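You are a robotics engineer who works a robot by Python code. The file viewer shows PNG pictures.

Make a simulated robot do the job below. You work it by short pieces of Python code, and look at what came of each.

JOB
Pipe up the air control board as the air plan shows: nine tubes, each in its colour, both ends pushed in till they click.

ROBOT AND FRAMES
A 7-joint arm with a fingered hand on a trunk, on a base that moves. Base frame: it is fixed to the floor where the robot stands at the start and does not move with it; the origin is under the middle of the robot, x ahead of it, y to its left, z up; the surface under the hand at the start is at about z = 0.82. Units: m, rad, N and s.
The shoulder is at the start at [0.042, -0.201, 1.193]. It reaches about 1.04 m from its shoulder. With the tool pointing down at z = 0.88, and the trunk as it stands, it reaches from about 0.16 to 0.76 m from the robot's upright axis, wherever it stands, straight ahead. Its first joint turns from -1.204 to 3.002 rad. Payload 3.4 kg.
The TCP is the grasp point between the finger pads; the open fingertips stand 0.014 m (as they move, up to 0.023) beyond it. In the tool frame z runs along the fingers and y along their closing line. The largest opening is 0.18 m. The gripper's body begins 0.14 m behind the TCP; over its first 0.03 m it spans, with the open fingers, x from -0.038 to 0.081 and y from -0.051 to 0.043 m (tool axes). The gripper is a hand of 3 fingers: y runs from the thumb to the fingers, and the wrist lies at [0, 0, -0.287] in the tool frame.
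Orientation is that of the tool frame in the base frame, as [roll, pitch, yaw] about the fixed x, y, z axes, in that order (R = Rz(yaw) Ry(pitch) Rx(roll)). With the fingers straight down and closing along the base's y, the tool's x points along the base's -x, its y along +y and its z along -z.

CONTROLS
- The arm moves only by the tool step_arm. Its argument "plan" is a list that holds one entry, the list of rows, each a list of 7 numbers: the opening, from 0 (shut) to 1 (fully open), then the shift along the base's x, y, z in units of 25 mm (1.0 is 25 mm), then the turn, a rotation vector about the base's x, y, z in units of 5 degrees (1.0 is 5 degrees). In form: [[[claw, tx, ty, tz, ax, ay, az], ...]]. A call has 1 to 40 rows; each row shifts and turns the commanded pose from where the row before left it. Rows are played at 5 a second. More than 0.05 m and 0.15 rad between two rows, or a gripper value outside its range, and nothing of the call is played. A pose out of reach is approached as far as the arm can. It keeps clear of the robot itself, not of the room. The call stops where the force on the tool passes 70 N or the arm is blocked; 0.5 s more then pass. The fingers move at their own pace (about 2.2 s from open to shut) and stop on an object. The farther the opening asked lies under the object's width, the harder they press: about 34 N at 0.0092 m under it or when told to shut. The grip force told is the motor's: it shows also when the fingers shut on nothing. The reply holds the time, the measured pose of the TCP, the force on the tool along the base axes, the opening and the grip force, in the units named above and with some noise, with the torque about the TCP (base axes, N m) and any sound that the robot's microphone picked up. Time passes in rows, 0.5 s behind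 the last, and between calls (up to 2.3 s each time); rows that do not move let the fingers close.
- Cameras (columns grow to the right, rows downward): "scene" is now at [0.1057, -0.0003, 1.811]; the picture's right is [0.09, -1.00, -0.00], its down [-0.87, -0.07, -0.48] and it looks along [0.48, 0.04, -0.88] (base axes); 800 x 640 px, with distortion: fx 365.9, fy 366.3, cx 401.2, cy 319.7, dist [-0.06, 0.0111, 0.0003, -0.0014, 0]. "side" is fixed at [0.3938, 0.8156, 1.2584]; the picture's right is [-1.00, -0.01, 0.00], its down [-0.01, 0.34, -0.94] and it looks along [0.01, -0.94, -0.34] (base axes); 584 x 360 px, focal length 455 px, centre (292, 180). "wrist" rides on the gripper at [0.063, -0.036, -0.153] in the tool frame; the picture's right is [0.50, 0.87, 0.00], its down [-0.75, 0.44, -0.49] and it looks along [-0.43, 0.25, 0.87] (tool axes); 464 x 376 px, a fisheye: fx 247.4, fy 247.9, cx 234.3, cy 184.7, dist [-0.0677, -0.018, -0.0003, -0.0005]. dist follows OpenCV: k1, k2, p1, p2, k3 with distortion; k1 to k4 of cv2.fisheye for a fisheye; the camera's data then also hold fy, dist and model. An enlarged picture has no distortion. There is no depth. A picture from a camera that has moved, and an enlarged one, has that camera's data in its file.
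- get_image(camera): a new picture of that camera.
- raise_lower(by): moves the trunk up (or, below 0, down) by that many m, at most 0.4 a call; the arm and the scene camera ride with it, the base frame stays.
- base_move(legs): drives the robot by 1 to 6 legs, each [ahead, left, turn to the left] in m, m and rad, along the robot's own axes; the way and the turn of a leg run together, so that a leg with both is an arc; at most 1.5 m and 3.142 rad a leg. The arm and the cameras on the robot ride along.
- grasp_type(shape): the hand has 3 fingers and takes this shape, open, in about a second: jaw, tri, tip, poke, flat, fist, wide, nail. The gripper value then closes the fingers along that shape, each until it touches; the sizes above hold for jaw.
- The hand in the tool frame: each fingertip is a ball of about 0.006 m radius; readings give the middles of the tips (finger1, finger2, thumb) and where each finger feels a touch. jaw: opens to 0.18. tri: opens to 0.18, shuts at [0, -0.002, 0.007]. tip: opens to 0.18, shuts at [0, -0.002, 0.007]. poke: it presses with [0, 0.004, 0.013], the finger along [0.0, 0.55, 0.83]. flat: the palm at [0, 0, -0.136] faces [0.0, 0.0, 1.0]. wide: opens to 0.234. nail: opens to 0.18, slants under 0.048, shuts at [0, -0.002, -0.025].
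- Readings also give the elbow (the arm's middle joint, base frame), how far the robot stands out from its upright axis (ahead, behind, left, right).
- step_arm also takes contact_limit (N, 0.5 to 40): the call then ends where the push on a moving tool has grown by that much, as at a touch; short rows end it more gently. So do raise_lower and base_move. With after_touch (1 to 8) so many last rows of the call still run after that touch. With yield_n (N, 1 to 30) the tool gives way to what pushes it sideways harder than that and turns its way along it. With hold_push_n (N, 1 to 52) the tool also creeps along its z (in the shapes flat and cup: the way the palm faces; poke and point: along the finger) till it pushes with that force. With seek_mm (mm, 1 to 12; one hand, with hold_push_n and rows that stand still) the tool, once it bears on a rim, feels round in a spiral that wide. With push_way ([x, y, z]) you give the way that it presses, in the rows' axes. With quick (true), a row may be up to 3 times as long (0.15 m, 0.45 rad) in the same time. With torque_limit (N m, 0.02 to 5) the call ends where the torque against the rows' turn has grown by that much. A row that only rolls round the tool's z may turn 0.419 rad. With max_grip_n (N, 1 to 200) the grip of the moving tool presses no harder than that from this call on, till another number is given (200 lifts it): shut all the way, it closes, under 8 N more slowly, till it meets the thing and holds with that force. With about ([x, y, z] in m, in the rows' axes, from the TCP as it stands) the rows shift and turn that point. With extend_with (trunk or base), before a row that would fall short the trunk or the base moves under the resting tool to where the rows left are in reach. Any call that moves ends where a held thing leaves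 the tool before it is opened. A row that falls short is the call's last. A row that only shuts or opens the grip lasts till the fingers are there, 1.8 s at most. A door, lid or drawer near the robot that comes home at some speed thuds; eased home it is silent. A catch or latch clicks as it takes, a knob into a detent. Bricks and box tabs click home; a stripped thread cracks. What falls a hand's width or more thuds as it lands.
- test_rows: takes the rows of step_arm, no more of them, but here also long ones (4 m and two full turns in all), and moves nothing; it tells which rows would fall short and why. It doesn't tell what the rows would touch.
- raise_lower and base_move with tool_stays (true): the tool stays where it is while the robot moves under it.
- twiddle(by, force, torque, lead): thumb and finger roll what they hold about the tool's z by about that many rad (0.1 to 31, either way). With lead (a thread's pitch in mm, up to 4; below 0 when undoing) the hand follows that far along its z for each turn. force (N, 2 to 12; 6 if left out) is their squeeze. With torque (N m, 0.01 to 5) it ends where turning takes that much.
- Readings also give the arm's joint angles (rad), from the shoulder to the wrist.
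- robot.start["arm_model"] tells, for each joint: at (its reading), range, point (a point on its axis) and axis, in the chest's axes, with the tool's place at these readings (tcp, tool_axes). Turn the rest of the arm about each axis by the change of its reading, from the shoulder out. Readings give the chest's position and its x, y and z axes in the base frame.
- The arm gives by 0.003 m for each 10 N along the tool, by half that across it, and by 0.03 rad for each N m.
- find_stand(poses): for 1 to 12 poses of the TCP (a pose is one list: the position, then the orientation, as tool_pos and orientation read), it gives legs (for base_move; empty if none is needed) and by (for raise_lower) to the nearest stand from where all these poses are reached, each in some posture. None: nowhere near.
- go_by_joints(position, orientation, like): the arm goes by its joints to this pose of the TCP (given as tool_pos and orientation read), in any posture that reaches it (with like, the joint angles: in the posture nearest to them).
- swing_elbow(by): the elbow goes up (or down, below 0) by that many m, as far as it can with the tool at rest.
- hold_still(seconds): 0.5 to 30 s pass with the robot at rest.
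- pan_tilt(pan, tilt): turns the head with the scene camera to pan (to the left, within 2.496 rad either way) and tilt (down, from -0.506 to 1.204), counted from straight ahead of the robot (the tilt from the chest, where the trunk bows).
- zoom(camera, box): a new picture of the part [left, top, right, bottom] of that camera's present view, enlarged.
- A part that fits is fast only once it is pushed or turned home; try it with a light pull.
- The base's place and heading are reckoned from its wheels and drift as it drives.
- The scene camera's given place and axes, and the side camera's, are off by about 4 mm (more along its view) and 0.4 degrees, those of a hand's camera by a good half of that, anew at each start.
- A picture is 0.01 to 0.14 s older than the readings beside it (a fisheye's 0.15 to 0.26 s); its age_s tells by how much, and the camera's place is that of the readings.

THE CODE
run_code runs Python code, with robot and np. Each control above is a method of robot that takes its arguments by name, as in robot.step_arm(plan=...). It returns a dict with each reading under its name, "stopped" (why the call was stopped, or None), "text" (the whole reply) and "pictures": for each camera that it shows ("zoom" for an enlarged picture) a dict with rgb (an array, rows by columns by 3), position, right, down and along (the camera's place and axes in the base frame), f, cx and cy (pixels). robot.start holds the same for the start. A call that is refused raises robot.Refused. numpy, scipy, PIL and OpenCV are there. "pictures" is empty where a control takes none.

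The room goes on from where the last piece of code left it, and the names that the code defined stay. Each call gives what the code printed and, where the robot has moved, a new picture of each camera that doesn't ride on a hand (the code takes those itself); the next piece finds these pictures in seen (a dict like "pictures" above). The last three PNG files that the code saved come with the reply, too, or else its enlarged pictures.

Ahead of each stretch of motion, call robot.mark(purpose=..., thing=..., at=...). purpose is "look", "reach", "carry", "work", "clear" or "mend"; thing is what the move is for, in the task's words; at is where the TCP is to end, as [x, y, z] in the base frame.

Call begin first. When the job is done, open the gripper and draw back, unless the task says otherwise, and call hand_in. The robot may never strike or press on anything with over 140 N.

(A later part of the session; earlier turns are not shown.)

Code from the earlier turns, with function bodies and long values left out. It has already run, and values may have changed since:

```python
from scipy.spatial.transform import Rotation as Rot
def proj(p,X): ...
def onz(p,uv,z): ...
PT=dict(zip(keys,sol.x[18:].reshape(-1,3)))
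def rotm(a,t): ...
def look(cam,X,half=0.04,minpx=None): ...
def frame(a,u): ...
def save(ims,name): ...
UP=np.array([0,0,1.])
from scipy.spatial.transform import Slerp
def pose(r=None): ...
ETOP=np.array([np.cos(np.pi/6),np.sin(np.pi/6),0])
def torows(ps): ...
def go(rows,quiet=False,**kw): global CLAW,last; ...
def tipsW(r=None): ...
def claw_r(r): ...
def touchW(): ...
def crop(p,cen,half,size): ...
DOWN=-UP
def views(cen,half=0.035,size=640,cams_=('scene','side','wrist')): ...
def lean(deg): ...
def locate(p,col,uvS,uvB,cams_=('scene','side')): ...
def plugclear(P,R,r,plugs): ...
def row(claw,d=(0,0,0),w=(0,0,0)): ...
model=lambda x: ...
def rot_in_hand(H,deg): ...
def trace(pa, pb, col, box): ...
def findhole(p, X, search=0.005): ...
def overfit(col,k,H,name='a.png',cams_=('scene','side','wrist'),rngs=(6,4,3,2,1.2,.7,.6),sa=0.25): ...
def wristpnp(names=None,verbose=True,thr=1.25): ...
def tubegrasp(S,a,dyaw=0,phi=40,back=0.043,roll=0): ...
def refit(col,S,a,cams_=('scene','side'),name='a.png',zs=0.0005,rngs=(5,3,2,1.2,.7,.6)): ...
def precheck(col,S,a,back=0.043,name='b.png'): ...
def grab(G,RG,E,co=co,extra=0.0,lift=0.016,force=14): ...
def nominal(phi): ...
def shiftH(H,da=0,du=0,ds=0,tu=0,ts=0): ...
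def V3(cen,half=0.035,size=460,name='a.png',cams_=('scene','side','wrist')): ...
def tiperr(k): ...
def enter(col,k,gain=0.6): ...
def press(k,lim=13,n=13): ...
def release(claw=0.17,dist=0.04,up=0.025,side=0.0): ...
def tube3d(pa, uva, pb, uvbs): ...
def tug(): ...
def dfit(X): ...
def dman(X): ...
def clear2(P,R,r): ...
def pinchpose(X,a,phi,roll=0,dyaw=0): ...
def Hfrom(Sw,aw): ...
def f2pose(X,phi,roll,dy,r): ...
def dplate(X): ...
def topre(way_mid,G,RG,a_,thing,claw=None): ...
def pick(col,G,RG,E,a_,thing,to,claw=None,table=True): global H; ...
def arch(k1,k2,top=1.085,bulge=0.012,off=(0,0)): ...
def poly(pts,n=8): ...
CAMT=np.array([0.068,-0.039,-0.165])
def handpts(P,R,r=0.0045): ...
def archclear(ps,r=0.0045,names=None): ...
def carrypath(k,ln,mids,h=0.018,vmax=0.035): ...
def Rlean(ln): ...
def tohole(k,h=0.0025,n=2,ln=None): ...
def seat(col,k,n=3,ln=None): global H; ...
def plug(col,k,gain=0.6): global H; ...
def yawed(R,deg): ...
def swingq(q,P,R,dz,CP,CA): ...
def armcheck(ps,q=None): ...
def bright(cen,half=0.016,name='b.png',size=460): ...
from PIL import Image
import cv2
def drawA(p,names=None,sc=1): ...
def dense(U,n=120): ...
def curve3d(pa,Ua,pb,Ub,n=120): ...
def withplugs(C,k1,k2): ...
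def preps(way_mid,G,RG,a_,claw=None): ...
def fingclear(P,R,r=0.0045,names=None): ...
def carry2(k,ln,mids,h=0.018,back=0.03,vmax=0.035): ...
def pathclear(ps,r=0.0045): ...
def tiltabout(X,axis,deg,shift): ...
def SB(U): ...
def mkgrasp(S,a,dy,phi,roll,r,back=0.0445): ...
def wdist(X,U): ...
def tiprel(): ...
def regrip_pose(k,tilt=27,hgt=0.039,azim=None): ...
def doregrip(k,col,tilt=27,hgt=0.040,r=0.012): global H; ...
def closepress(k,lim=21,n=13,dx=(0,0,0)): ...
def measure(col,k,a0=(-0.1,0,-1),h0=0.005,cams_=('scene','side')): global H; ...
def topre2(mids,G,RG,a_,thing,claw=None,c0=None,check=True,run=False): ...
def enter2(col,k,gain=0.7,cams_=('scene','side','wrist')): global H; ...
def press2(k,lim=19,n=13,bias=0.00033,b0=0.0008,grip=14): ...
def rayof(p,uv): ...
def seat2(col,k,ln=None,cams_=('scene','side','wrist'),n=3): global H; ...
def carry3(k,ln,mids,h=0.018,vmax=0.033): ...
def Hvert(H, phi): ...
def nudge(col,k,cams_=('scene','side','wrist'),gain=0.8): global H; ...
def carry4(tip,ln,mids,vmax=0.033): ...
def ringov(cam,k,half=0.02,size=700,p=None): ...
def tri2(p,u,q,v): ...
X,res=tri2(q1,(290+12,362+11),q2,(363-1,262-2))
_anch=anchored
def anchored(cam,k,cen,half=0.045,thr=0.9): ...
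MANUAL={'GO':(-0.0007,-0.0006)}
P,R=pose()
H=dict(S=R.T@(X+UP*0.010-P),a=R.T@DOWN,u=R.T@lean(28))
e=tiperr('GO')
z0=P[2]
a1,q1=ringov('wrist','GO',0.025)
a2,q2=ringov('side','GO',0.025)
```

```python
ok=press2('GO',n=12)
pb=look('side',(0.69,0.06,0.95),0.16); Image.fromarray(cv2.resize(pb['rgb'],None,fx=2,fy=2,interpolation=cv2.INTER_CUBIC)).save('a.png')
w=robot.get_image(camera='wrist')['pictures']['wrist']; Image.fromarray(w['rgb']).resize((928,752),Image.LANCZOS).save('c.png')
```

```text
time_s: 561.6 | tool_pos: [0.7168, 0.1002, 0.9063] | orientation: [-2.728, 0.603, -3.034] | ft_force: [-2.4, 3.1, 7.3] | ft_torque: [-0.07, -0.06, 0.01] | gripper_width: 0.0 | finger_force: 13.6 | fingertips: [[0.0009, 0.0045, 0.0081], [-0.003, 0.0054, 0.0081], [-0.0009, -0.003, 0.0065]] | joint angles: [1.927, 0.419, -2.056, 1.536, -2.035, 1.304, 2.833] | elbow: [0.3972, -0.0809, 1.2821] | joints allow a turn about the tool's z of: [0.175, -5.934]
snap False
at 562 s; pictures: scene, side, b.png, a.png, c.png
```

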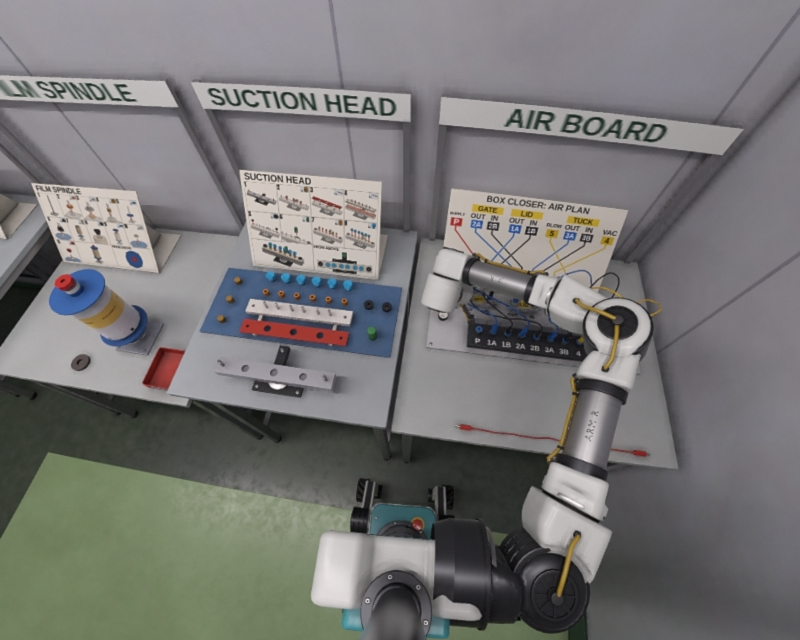

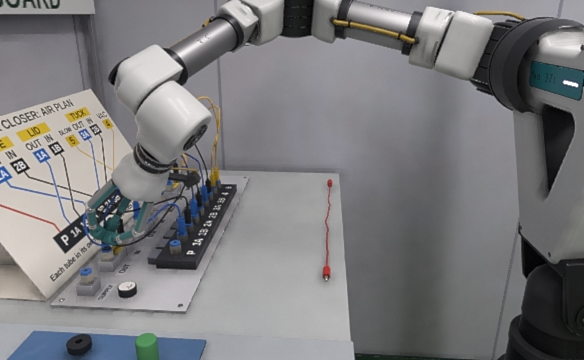

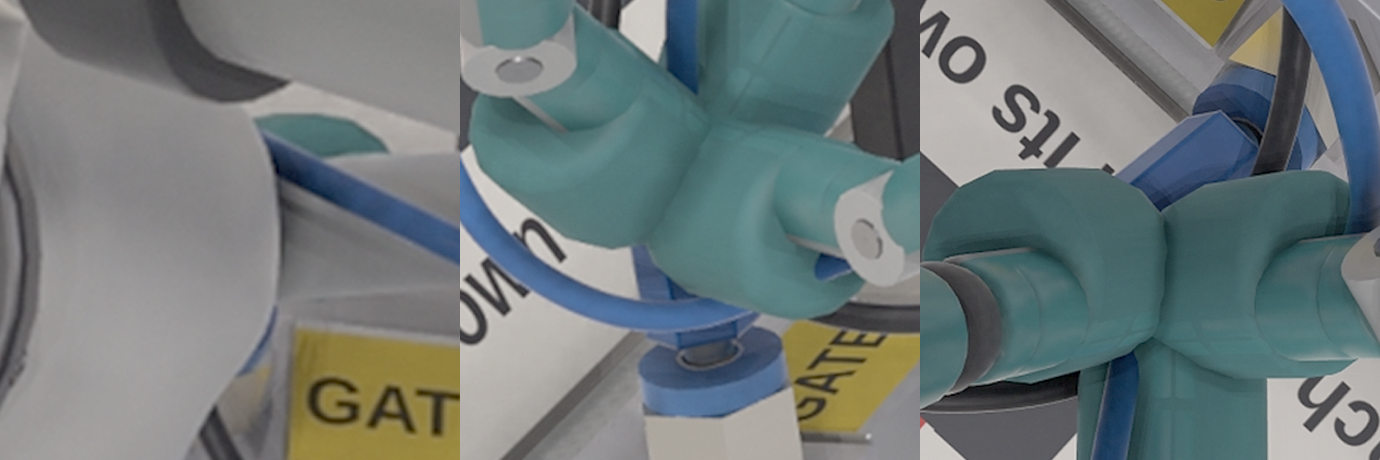

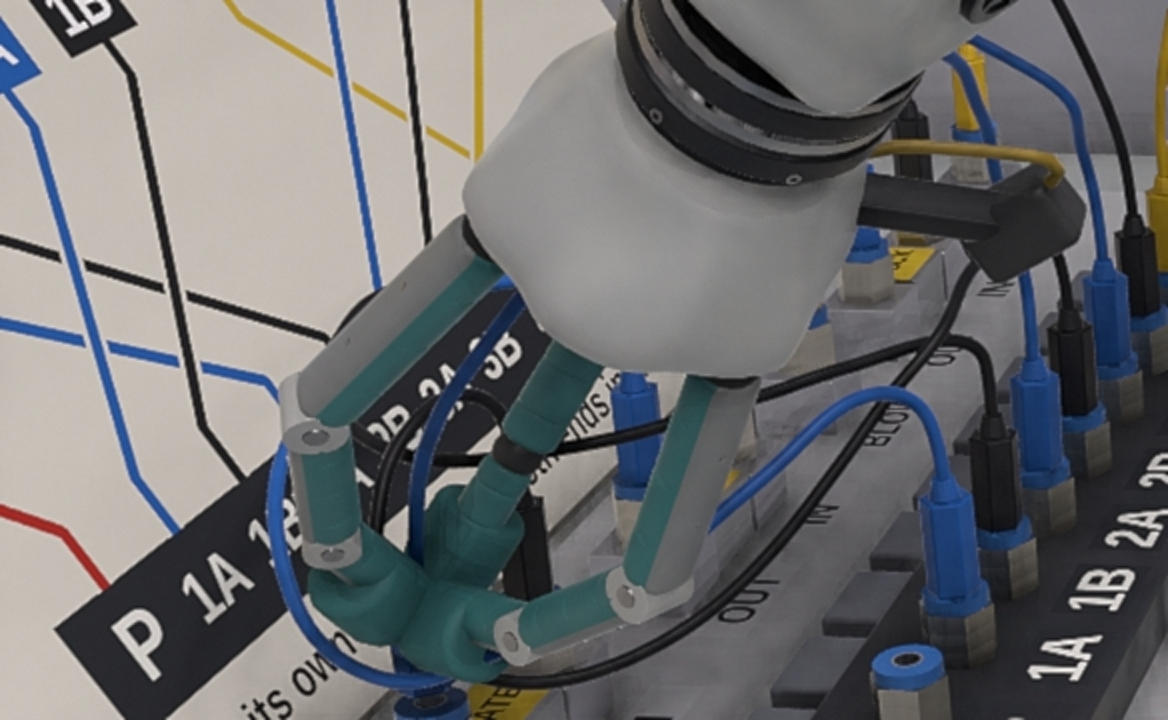

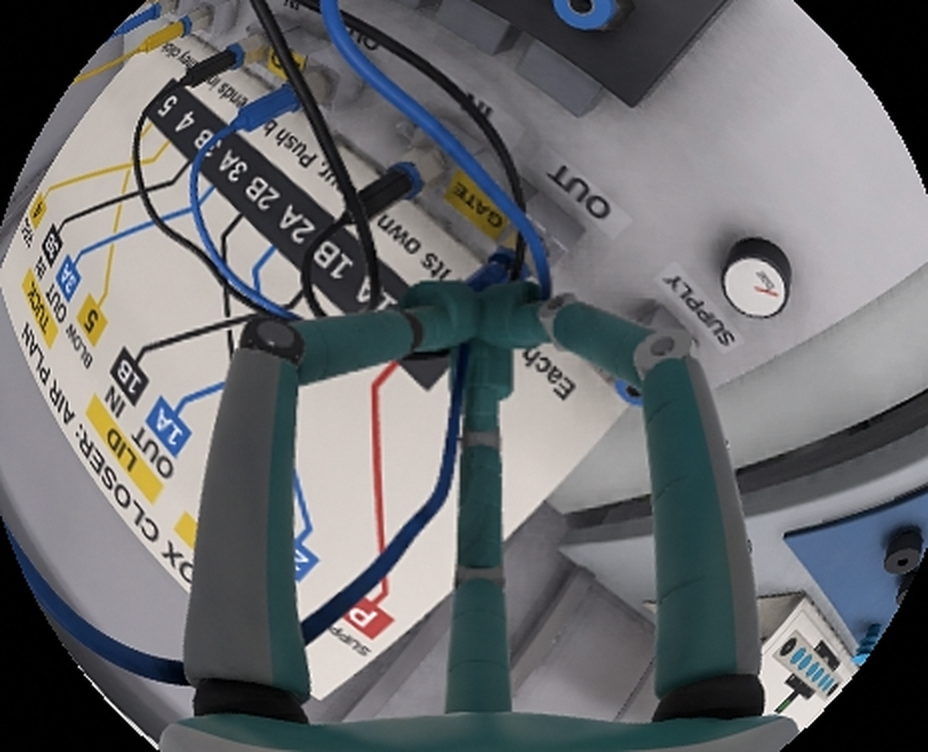

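```python
P,R=pose(); z=R[:,2]; cur=np.degrees(np.arccos(-z[2])); ax=np.cross(z,DOWN); ax/=np.linalg.norm(ax)
Rt=rotm(ax,np.radians(cur-24))@R; fw=z.copy(); fw[2]=0; fw/=np.linalg.norm(fw)
S=PT['GO']+UP*0.0045; a=-(UP+fw*0.05); a/=np.linalg.norm(a)
Pt=S-a*0.0415-Rt@np.array([0,0,0.007]); print(cur,Pt-P,plugclear(Pt,Rt,0.012,[(S,a)]))
cl=claw_r(0.012); Rm=Slerp([0,1],Rot.from_matrix([R,Rt]))
ps=[(P,R,0),(P+UP*0.007,Rm(0.2).as_matrix(),0),(P+UP*0.013+fw*0.002,Rm(0.5).as_matrix(),cl),(P*0.4+Pt*0.6+UP*0.007,Rm(0.8).as_matrix(),cl),(Pt,Rt,cl)]
armcheck(ps)
robot.mark(purpose='mend',thing='blue plug leaning in GATE OUT',at=list(map(float,Pt)))
r=go(torows(ps)+[row(cl)]*2)
P,R=pose(); H=dict(S=R.T@(S-P),a=R.T@a,u=R.T@frame(a,R@ETOP)[1]); MANUAL={}
H=overfit('B','GO',H,rngs=(5,3,2,1.2,0.7,0.6),cams_=('side','wrist')); t=tiprel(); print(t,t.mean(0),touchW())
v=views(PT['GO']+UP*0.03,0.04,620); save([(255*(p['rgb']/255.)**0.6).astype(np.uint8) for p in v],'b.png')
```

```text
41.04525454842467 [ 0.0117 -0.0094  0.0139] [np.float64(0.0069), np.float64(0.0115), np.float64(0.0115)]
{} q [ 1.88  0.48 -1.95  1.27 -1.7   1.28  2.42] q6max 1.29 elbow [ 0.389 -0.099  1.267]
time_s: 562.9 | tool_pos: [0.7308, 0.0859, 0.9159] | orientation: [-2.923, 0.347, -3.128] | ft_force: [-1.4, 1.5, 0.6] | mean force: [-0.5, 0.6, 0.9] | ft_torque: [0.03, 0.01, -0.01] | gripper_width: 0.0127 | finger_force: 0.1 | fingertips: [[0.0116, 0.0059, 0.007], [-0.0111, 0.0053, 0.0075], [0.0005, -0.0117, 0.0072]] | touch: [[0.0075, 0.0063, 0.0118], -, -] | joint angles: [1.88, 0.48, -1.941, 1.274, -1.702, 1.295, 2.419] | elbow: [0.3889, -0.1011, 1.2634] | joints allow a turn about the tool's z of: [0.524, -5.411]
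side hole shift mm [0.3 0.5] score 1.03
wrist hole shift mm [ 4.5 -5.7] score 0.63
tip-hole mm [ 1.7 -2.6 -9.8] axis [ 0.012 -0.016 -1.   ] fit 0.1 [24, 15] [ 0.001 -0.    -0.001 -0.068 -0.007  0.614]
[[-33.3   7.3  -2.7]
 [-40.5 -11.3   8. ]
 [-40.1  -9.7 -12.5]] [-37.9667  -4.5667  -2.4   ] [[0.7281, 0.0895, 0.9012], None, None]
at 563 s; pictures: scene, side, a.png, b.png
```

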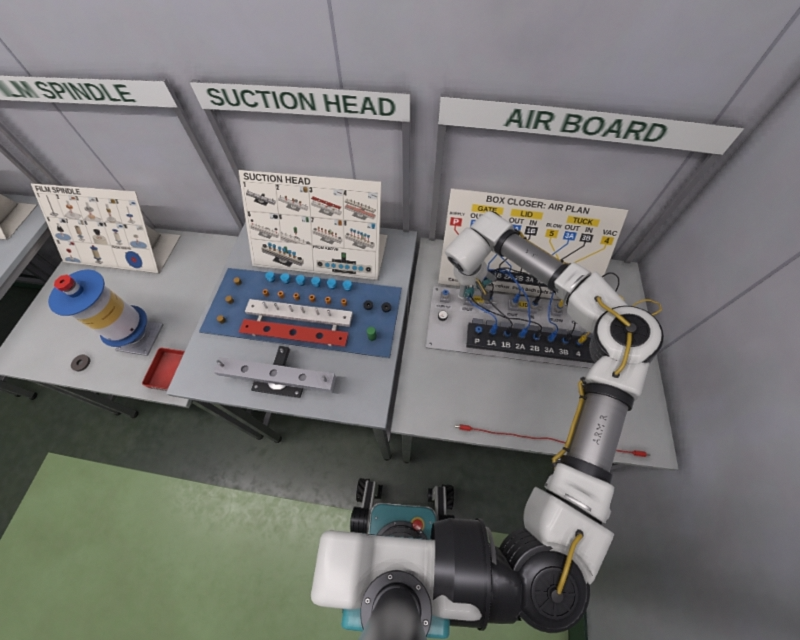

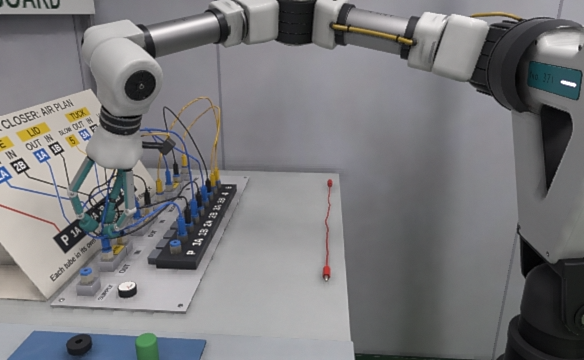

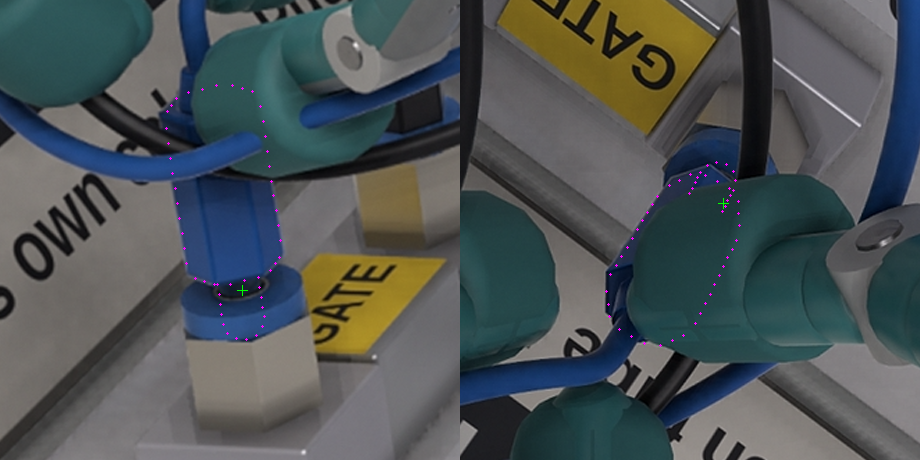

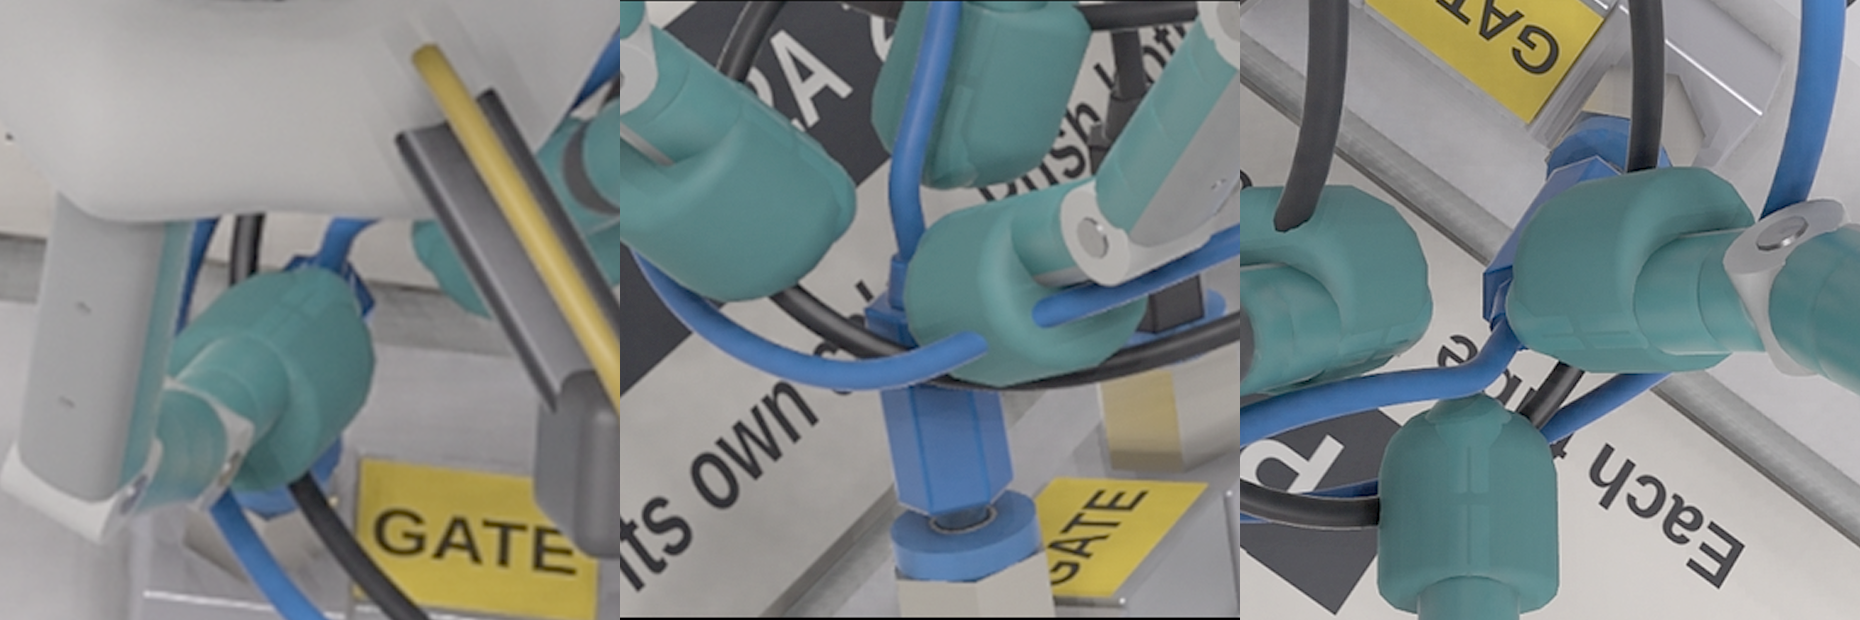

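```python
P,R=pose(); ub=-R[:,2].copy(); ub[2]=0; ub/=np.linalg.norm(ub)
m=tipsW().mean(0); tgt=PT['GO']+UP*0.0435+np.array([0.0005,-0.001,0])+ub*0.0005; d=tgt-m; print(m-PT['GO'],d)
robot.mark(purpose='work',thing='blue plug into GATE OUT',at=list(map(float,P+d-UP*0.006)))
r=go([row(cl,d),row(0),row(0),row(0)],max_grip_n=10)
print(((tipsW()-PT['GO'])*1000).round(1),((tipsW().mean(0)-PT['GO'])*1000).round(1))
v=views(PT['GO']+UP*0.025,0.035,620); save([(255*(p['rgb']/255.)**0.6).astype(np.uint8) for p in v],'b.png')
```

```text
[ 0.0038 -0.0062  0.0413] [-0.0037  0.0055  0.0022]
time_s: 565.0 | tool_pos: [0.7273, 0.0933, 0.9195] | orientation: [-2.924, 0.351, -3.129] | ft_force: [0.6, 0.1, 2.2] | mean force: [0.07, -0.42, 2.41] | ft_torque: [0.07, -0.01, 0.0] | gripper_width: 0.0 | finger_force: 9.5 | fingertips: [[0.005, 0.0028, 0.0049], [-0.0064, 0.0051, 0.008], [-0.0001, -0.0062, 0.008]] | joint angles: [1.883, 0.473, -1.937, 1.283, -1.703, 1.3, 2.433] | elbow: [0.3908, -0.1003, 1.2645] | joints allow a turn about the tool's z of: [0.524, -5.411]
[[-4.7  4.5 44.8]
 [ 7.2  6.2 45.5]
 [ 0.6 -4.9 45.6]] [ 1.   2.  45.3]
at 565 s; pictures: scene, side, b.png
```

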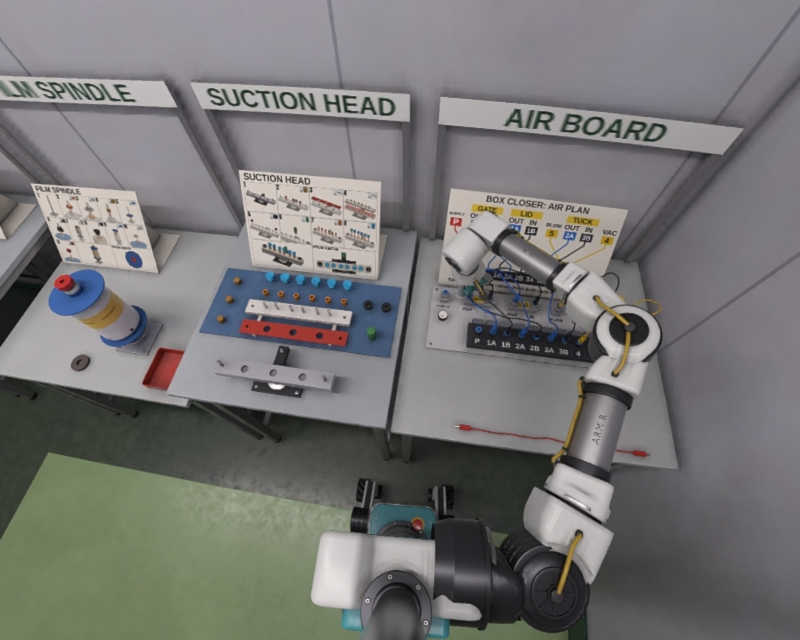

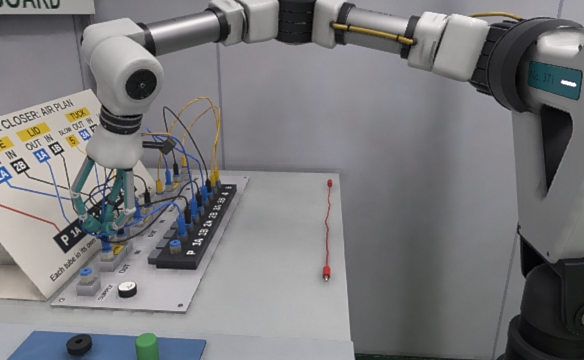

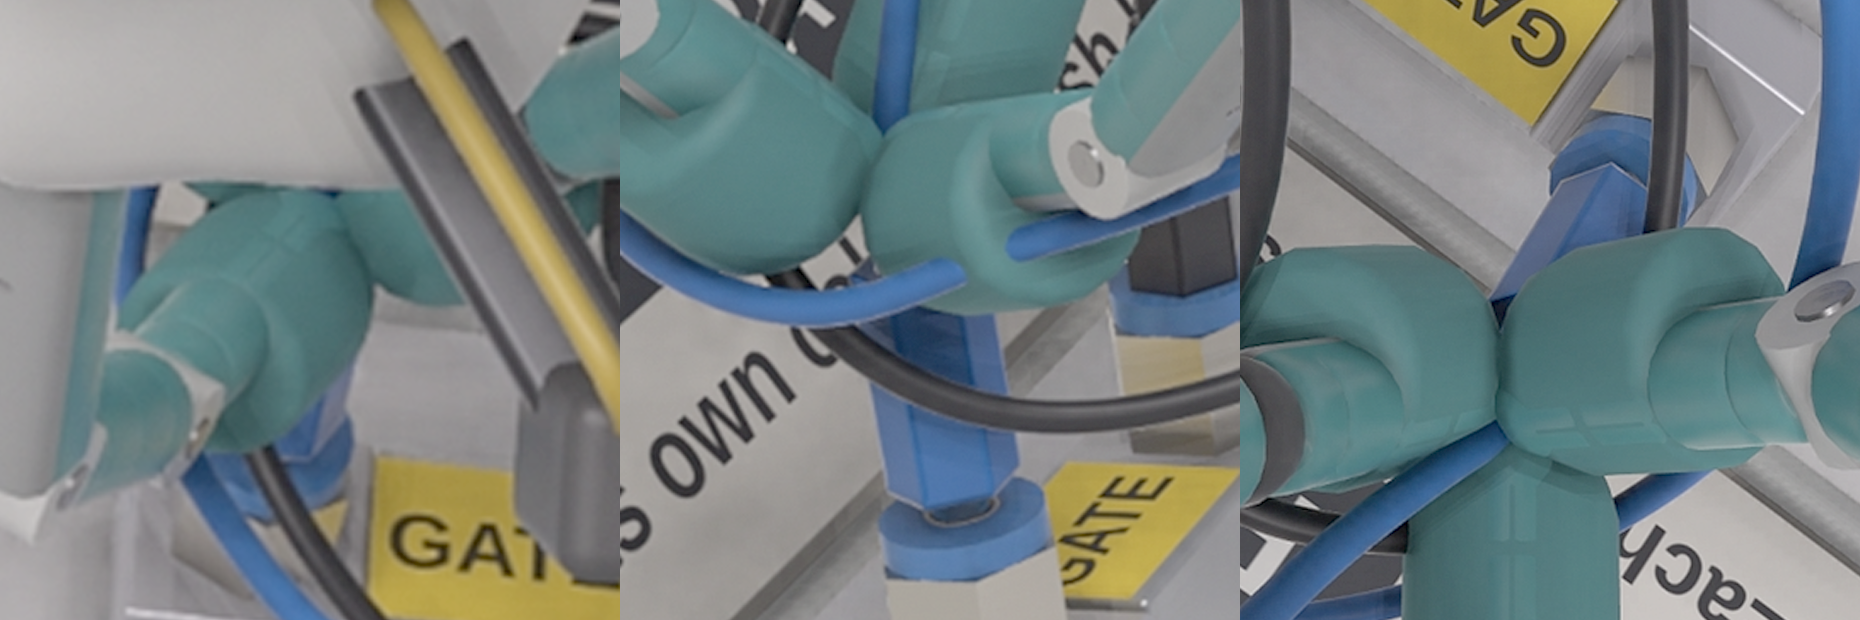

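```python
r=go([row(0,(-0.0022,-0.0008,-0.001))]+[row(0,(-0.00018,0.00005,-0.002))]*9,contact_limit=19,max_grip_n=14); ok='snap' in r['text']; print('snap',ok)
if ok: tug()
bright(PT['GO']+UP*0.018,half=0.03,size=560);
```

```text
time_s: 567.5 | tool_pos: [0.7251, 0.0924, 0.9152] | orientation: [-2.927, 0.357, -3.131] | ft_force: [1.2, -0.6, 3.0] | ft_torque: [0.02, 0.0, 0.01] | gripper_width: 0.0 | finger_force: 14.1 | fingertips: [[0.0053, 0.0039, 0.0046], [-0.0012, 0.0046, 0.0075], [-0.0004, -0.0039, 0.0071]] | joint angles: [1.878, 0.48, -1.936, 1.299, -1.716, 1.295, 2.449] | elbow: [0.3931, -0.1014, 1.2638] | joints allow a turn about the tool's z of: [0.524, -5.411] | heard: snap | stopped in row 10: the force on the tool changed by as much as was asked; the commanded pose now lies on the row's line, as far along as the tool got
snap True
tug [0.7255, 0.0926, 0.9167] [1.5, -0.6, -4.4] stopped in row 4: the force on the tool changed by as much as was asked; the commanded pose now lies on the row's line, as far along as the tool got
at 569 s; pictures: scene, side, b.png
```

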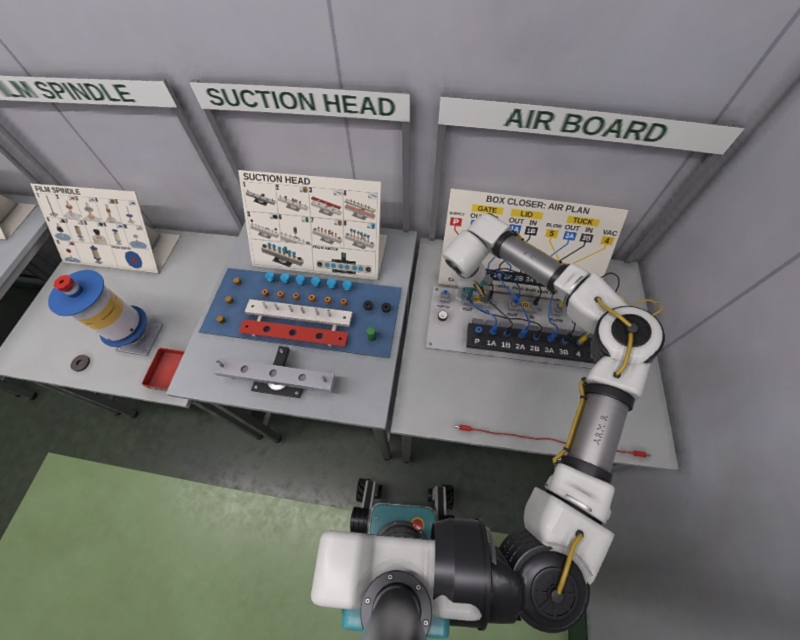

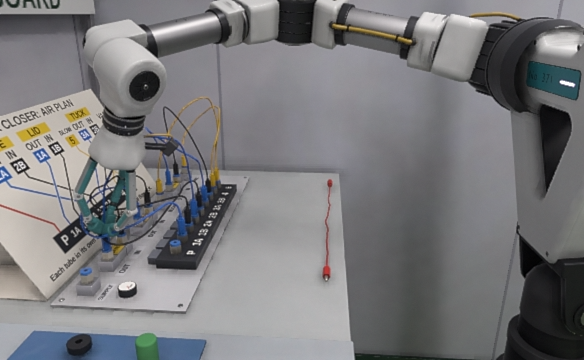

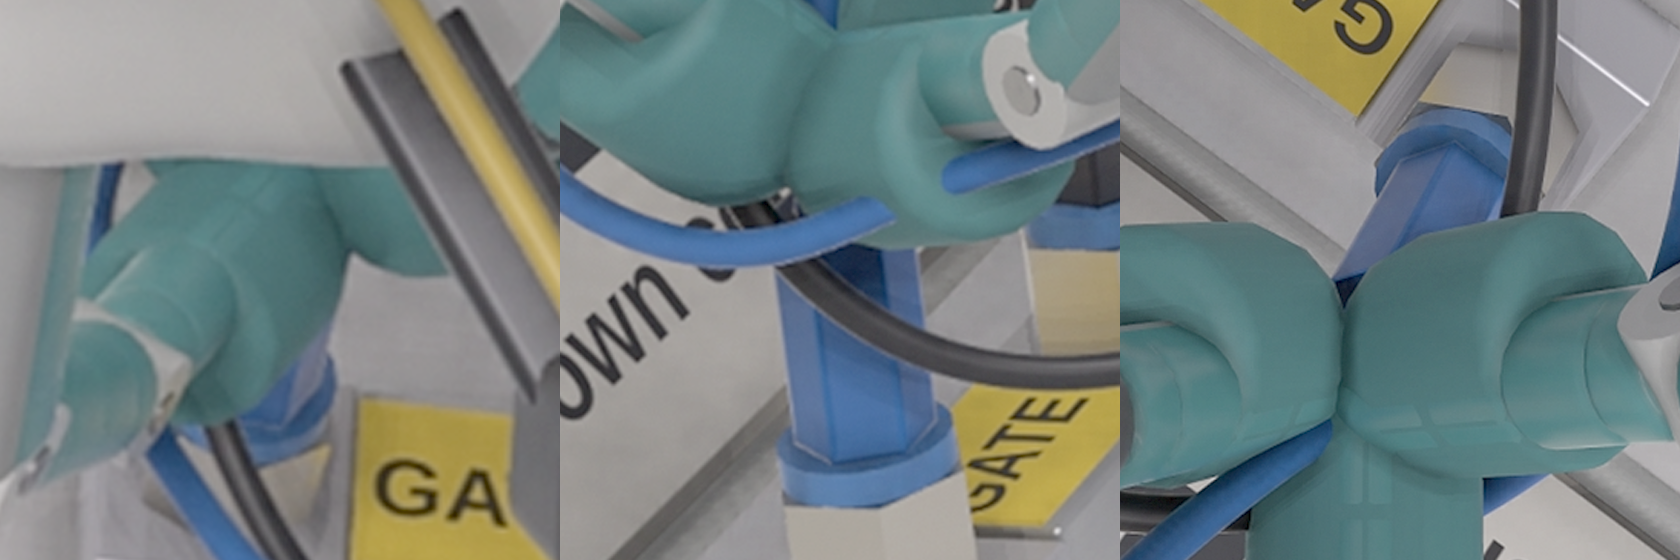

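```python
pa=look('scene',(0.68,0.03,0.98),0.2); pb=look('side',(0.68,0.03,0.99),0.16); save([pa['rgb'],cv2.resize(pb['rgb'],None,fx=1.6,fy=1.6)],'b.png')
w=robot.get_image(camera='wrist')['pictures']['wrist']; Image.fromarray(w['rgb']).resize((928,752),Image.LANCZOS).save('c.png')
P,R=pose(); print(P+R@CAMT)
```

```text
[0.603  0.0883 1.0521]
at 569 s; pictures: b.png, c.png
```

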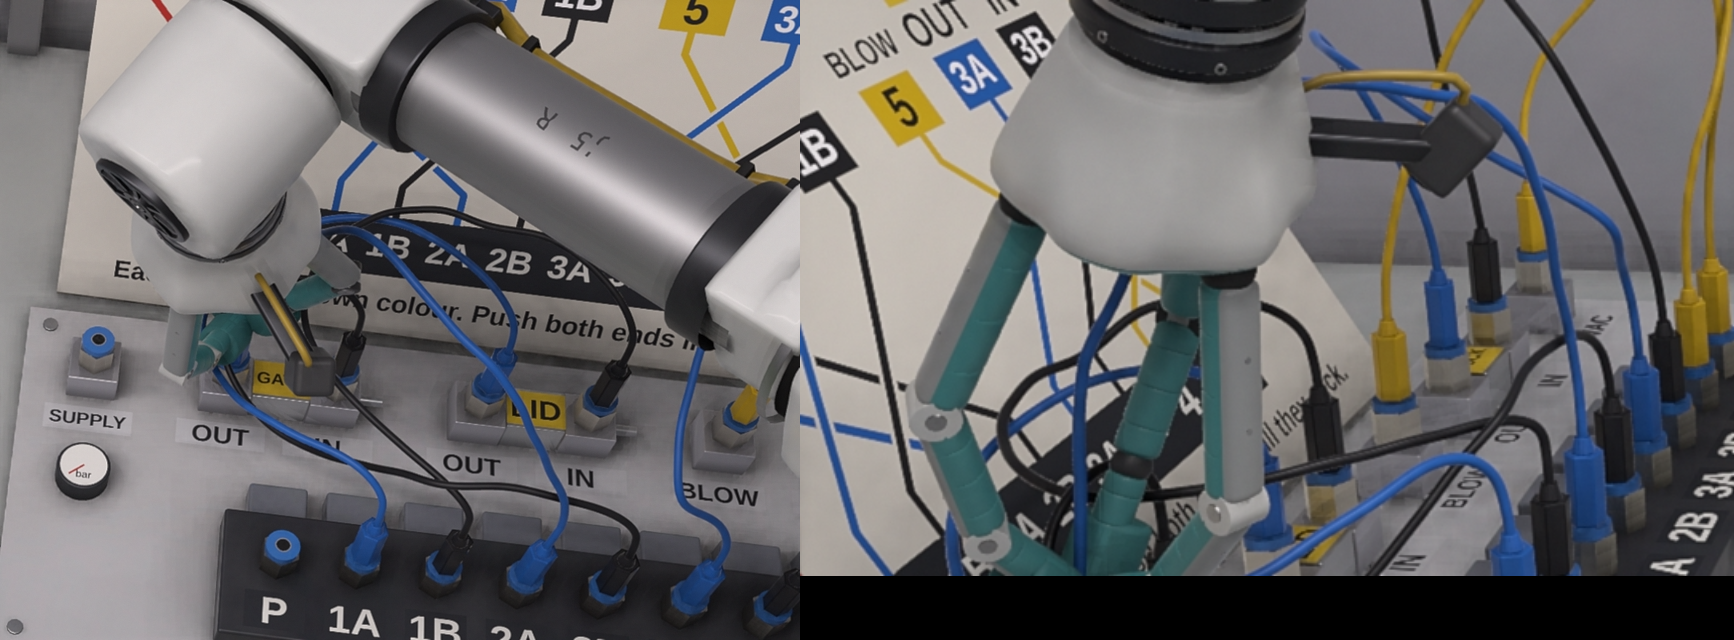

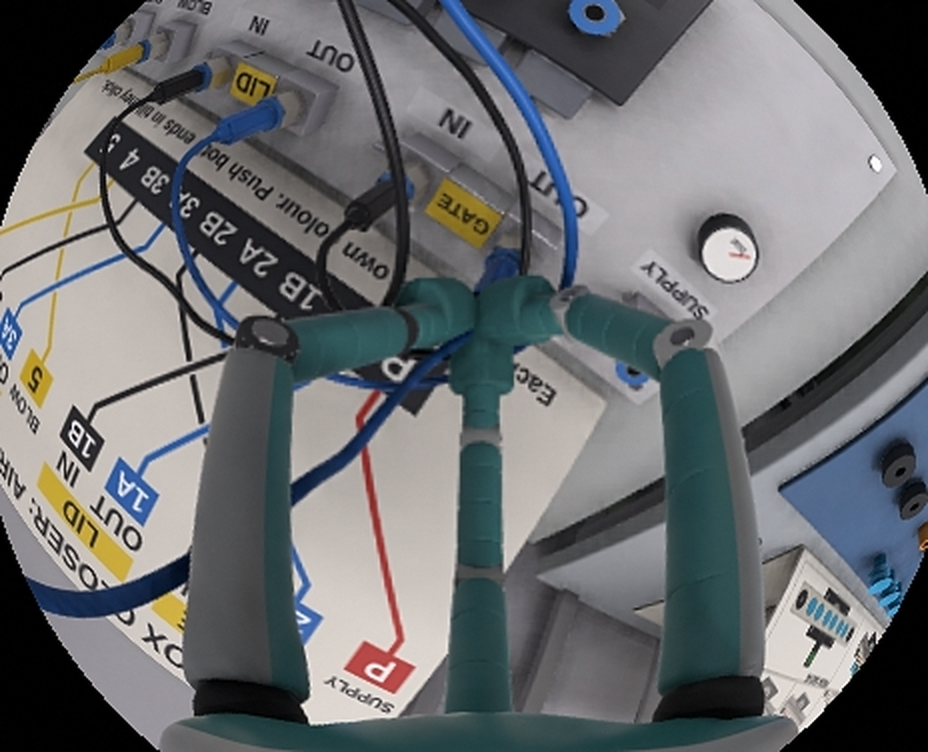

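```python
r=release(claw=0.11,dist=0.04,up=0.06)
pl=look('scene',(0.34,0.09,0.827),0.08); pls=look('side',(0.34,0.09,0.827),0.07)
save([pl['rgb'],pls['rgb']],'b.png')
pa=look('scene',(0.68,0.06,0.95),0.2); pb=look('side',(0.68,0.06,0.96),0.16); save([pa['rgb'],cv2.resize(pb['rgb'],None,fx=1.6,fy=1.6)],'c.png')
```

```text
released [0.6874, 0.1136, 0.9741] [0.0, -0.1, 0.4] None False
at 573 s; pictures: scene, side, b.png, c.png
```

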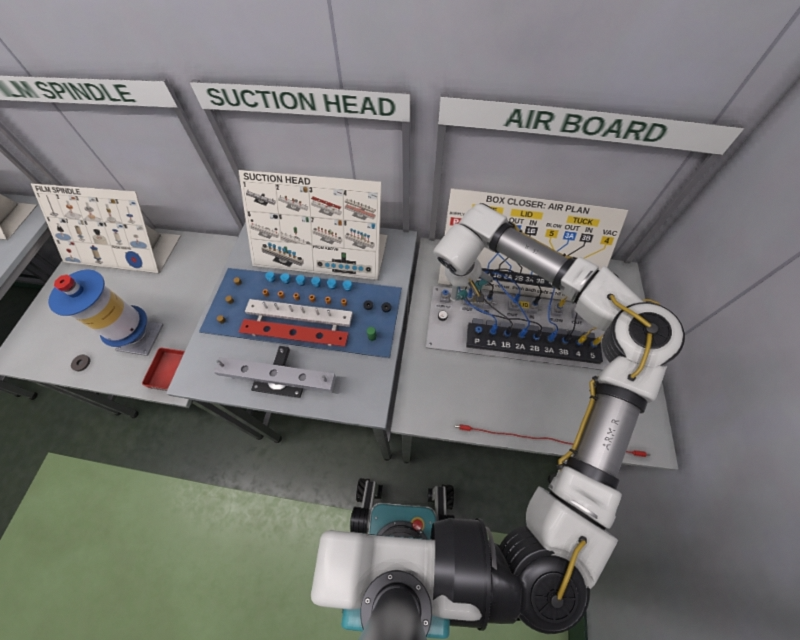

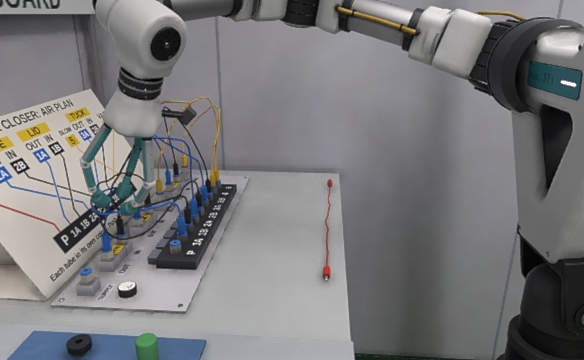

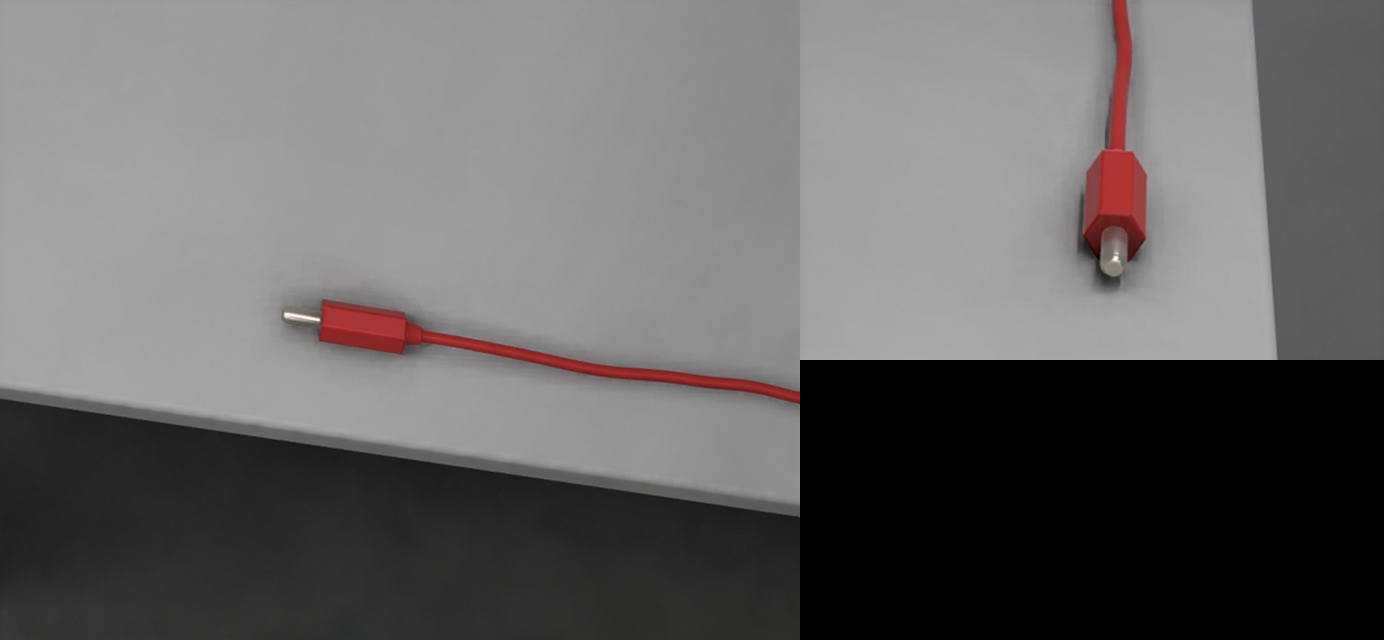

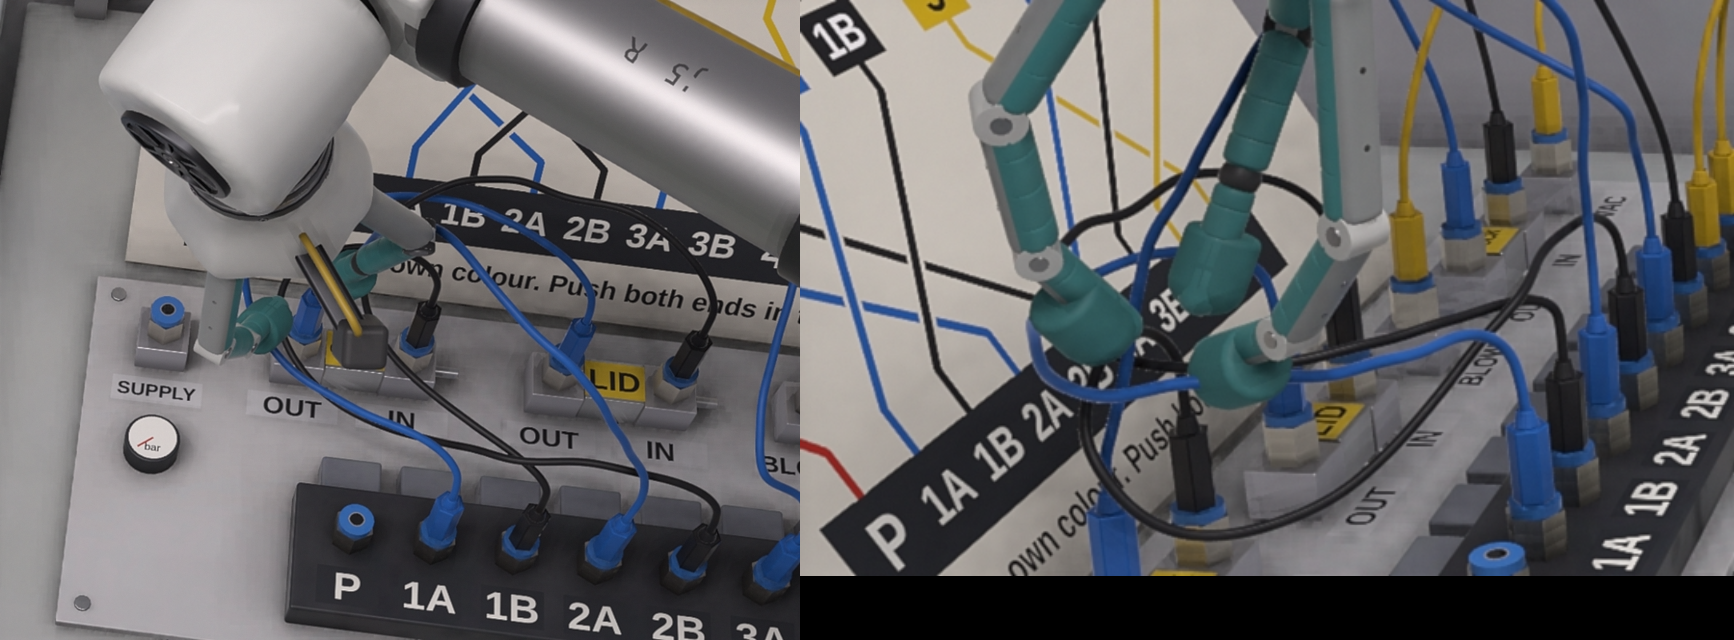

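```python
S_,a_,ims=locate(pl,'R',(282,317),(422,336))
S_,a_=refit('R',S_,a_,rngs=(3,2,1.2,.7,.6))
print(S_-a_*0.0445,[onz(pl,uv,0.827).round(4) for uv in [(440,339),(460,341),(500,350)]])
G,RG=mkgrasp(S_,a_,0,44,0,0.0135); print(G)
mids=[((0.635,0.152,1.0),0.04),((0.53,0.155,0.995),0.28),((0.40,0.10,0.95),0.7)]
r=topre2(mids,G,RG,a_,'red tube, left plug (for port P)',check=True,run=True)
if r: S2,a2=precheck('R',S_,a_); print(S2-S_, tipsW())
```

```text
[ 0.3366  0.1153  0.8275  1.4856 -0.001  -0.0189] 0.17 [36, 34]
plug [ 0.3366  0.1153  0.8273  1.4873 -0.004  -0.0143] 0.15 [36, 34]
[0.3328 0.0709 0.8273] [array([0.3335, 0.0754, 0.827 ]), array([0.3333, 0.0687, 0.827 ]), array([0.3314, 0.0553, 0.827 ])]
[0.3327 0.0687 0.8368]
17 {('e', 'fing'): (0.021, 0), ('f', 'fing'): (0.038, 0)}
{('wall', 'elbow'): (0.047, 16)} q [ 2.11  1.67 -2.57  2.15 -1.03  0.82  2.76] q6max 1.47 elbow [ 0.035 -0.335  1.157]
time_s: 576.5 | tool_pos: [0.3324, 0.0671, 0.8558] | orientation: [2.661, -0.667, 2.189] | ft_force: [-0.1, -0.6, -0.3] | mean force: [0.23, -0.06, -0.29] | ft_torque: [0.01, -0.02, -0.02] | gripper_width: 0.0163 | finger_force: 0.1 | fingertips: [[0.0128, 0.0062, 0.0069], [-0.0117, 0.0071, 0.007], [-0.0002, -0.0146, 0.0074]] | joint angles: [1.787, 1.639, -2.264, 2.169, -1.018, 0.78, 2.754] | elbow: [0.0458, -0.3373, 1.1732] | joints allow a turn about the tool's z of: [0.175, -5.76]
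PRE [0.3325 0.0667 0.8528]
plug [ 0.3353  0.1151  0.8272  1.486  -0.0028 -0.0744] 0.04 [24]
[-0.0012 -0.0002 -0.0002] [[0.3325 0.082  0.8612]
 [0.3444 0.0666 0.8463]
 [0.32   0.0682 0.8452]]
at 577 s; pictures: scene, side, a.png, c.png, b.png
```

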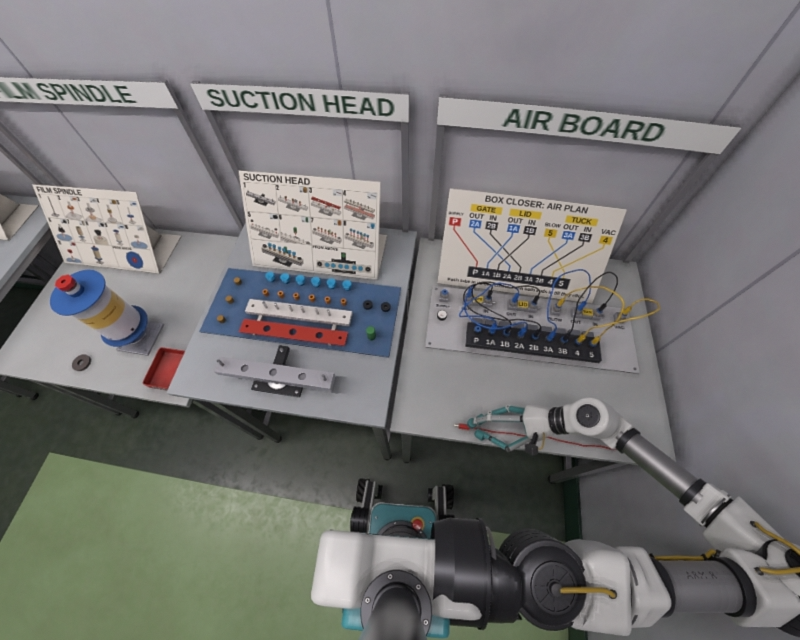

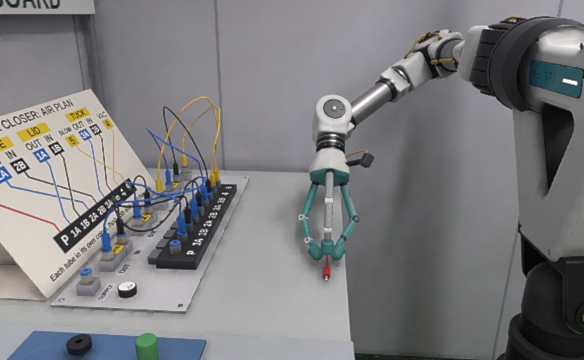

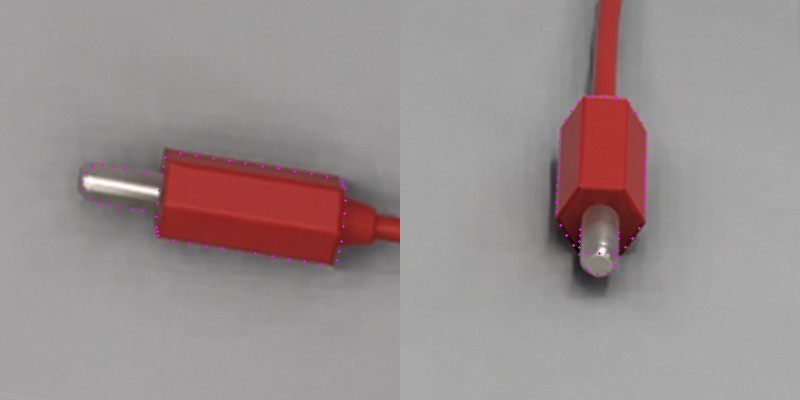

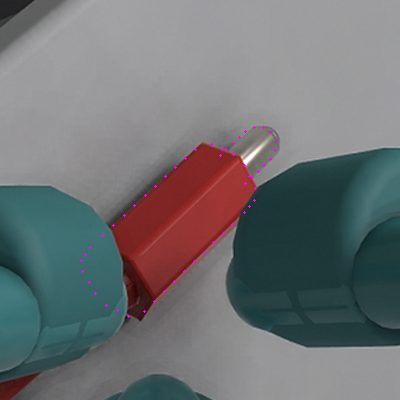

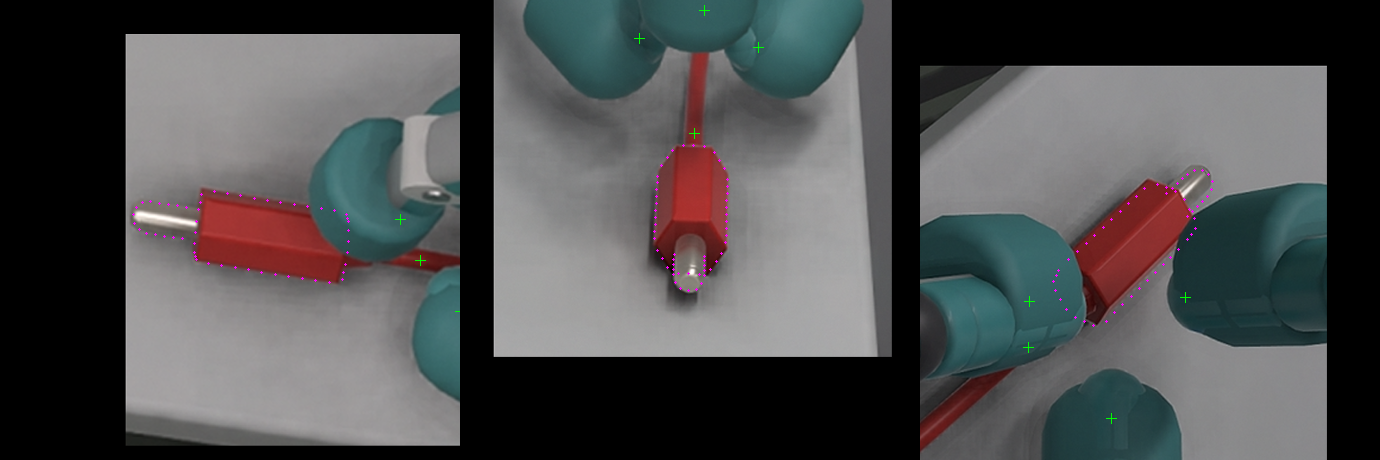

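```python
E=np.array([0.0008,0.0003,0])
pick('R',G,RG,E,a_,'red tube to port P','P')
print(H)
pa=look('scene',(0.68,0.05,0.92),0.19); pb=look('side',(0.68,0.05,0.92),0.15); save([pa['rgb'],cv2.resize(pb['rgb'],None,fx=1.7,fy=1.7,interpolation=cv2.INTER_CUBIC)],'c.png')
```

```text
down [0.3323, 0.0683, 0.8374] [-0.2, 0.5, 2.1] [[0.3333, 0.083, 0.8425], [0.3437, 0.0679, 0.8282], [0.3215, 0.0698, 0.828]] [None, None, [0.3228, 0.0725, 0.8203]]
shut [0.3319, 0.0694, 0.8336] [-1.9, 0.6, 7.9] [[0.3348, 0.0784, 0.8322], [0.3405, 0.0733, 0.8271], [0.3286, 0.0736, 0.828]] [None, None, [0.3305, 0.0761, 0.8228]]
up [0.3305, 0.0652, 0.8714] [[0.0034, 0.0029, 0.0068], [-0.0048, 0.0049, 0.009], [-0.0001, -0.0044, 0.0084]]
plug [0.3367 0.1143 0.8591] [ 0.082  0.978 -0.194] roll 0.01 0.08 [28, 23, 12]
tips (along,up,side) [[-0.0428, 0.0025, -0.0013], [-0.0442, -0.0038, 0.0045], [-0.045, -0.004, -0.0059]] phi 32.9
{'S': array([0.0211, 0.0145, 0.0441]), 'a': array([0.4711, 0.2694, 0.8399]), 'u': array([ 0.7275,  0.4199, -0.5427])}
at 581 s; pictures: scene, side, b.png, a.png, c.png
```

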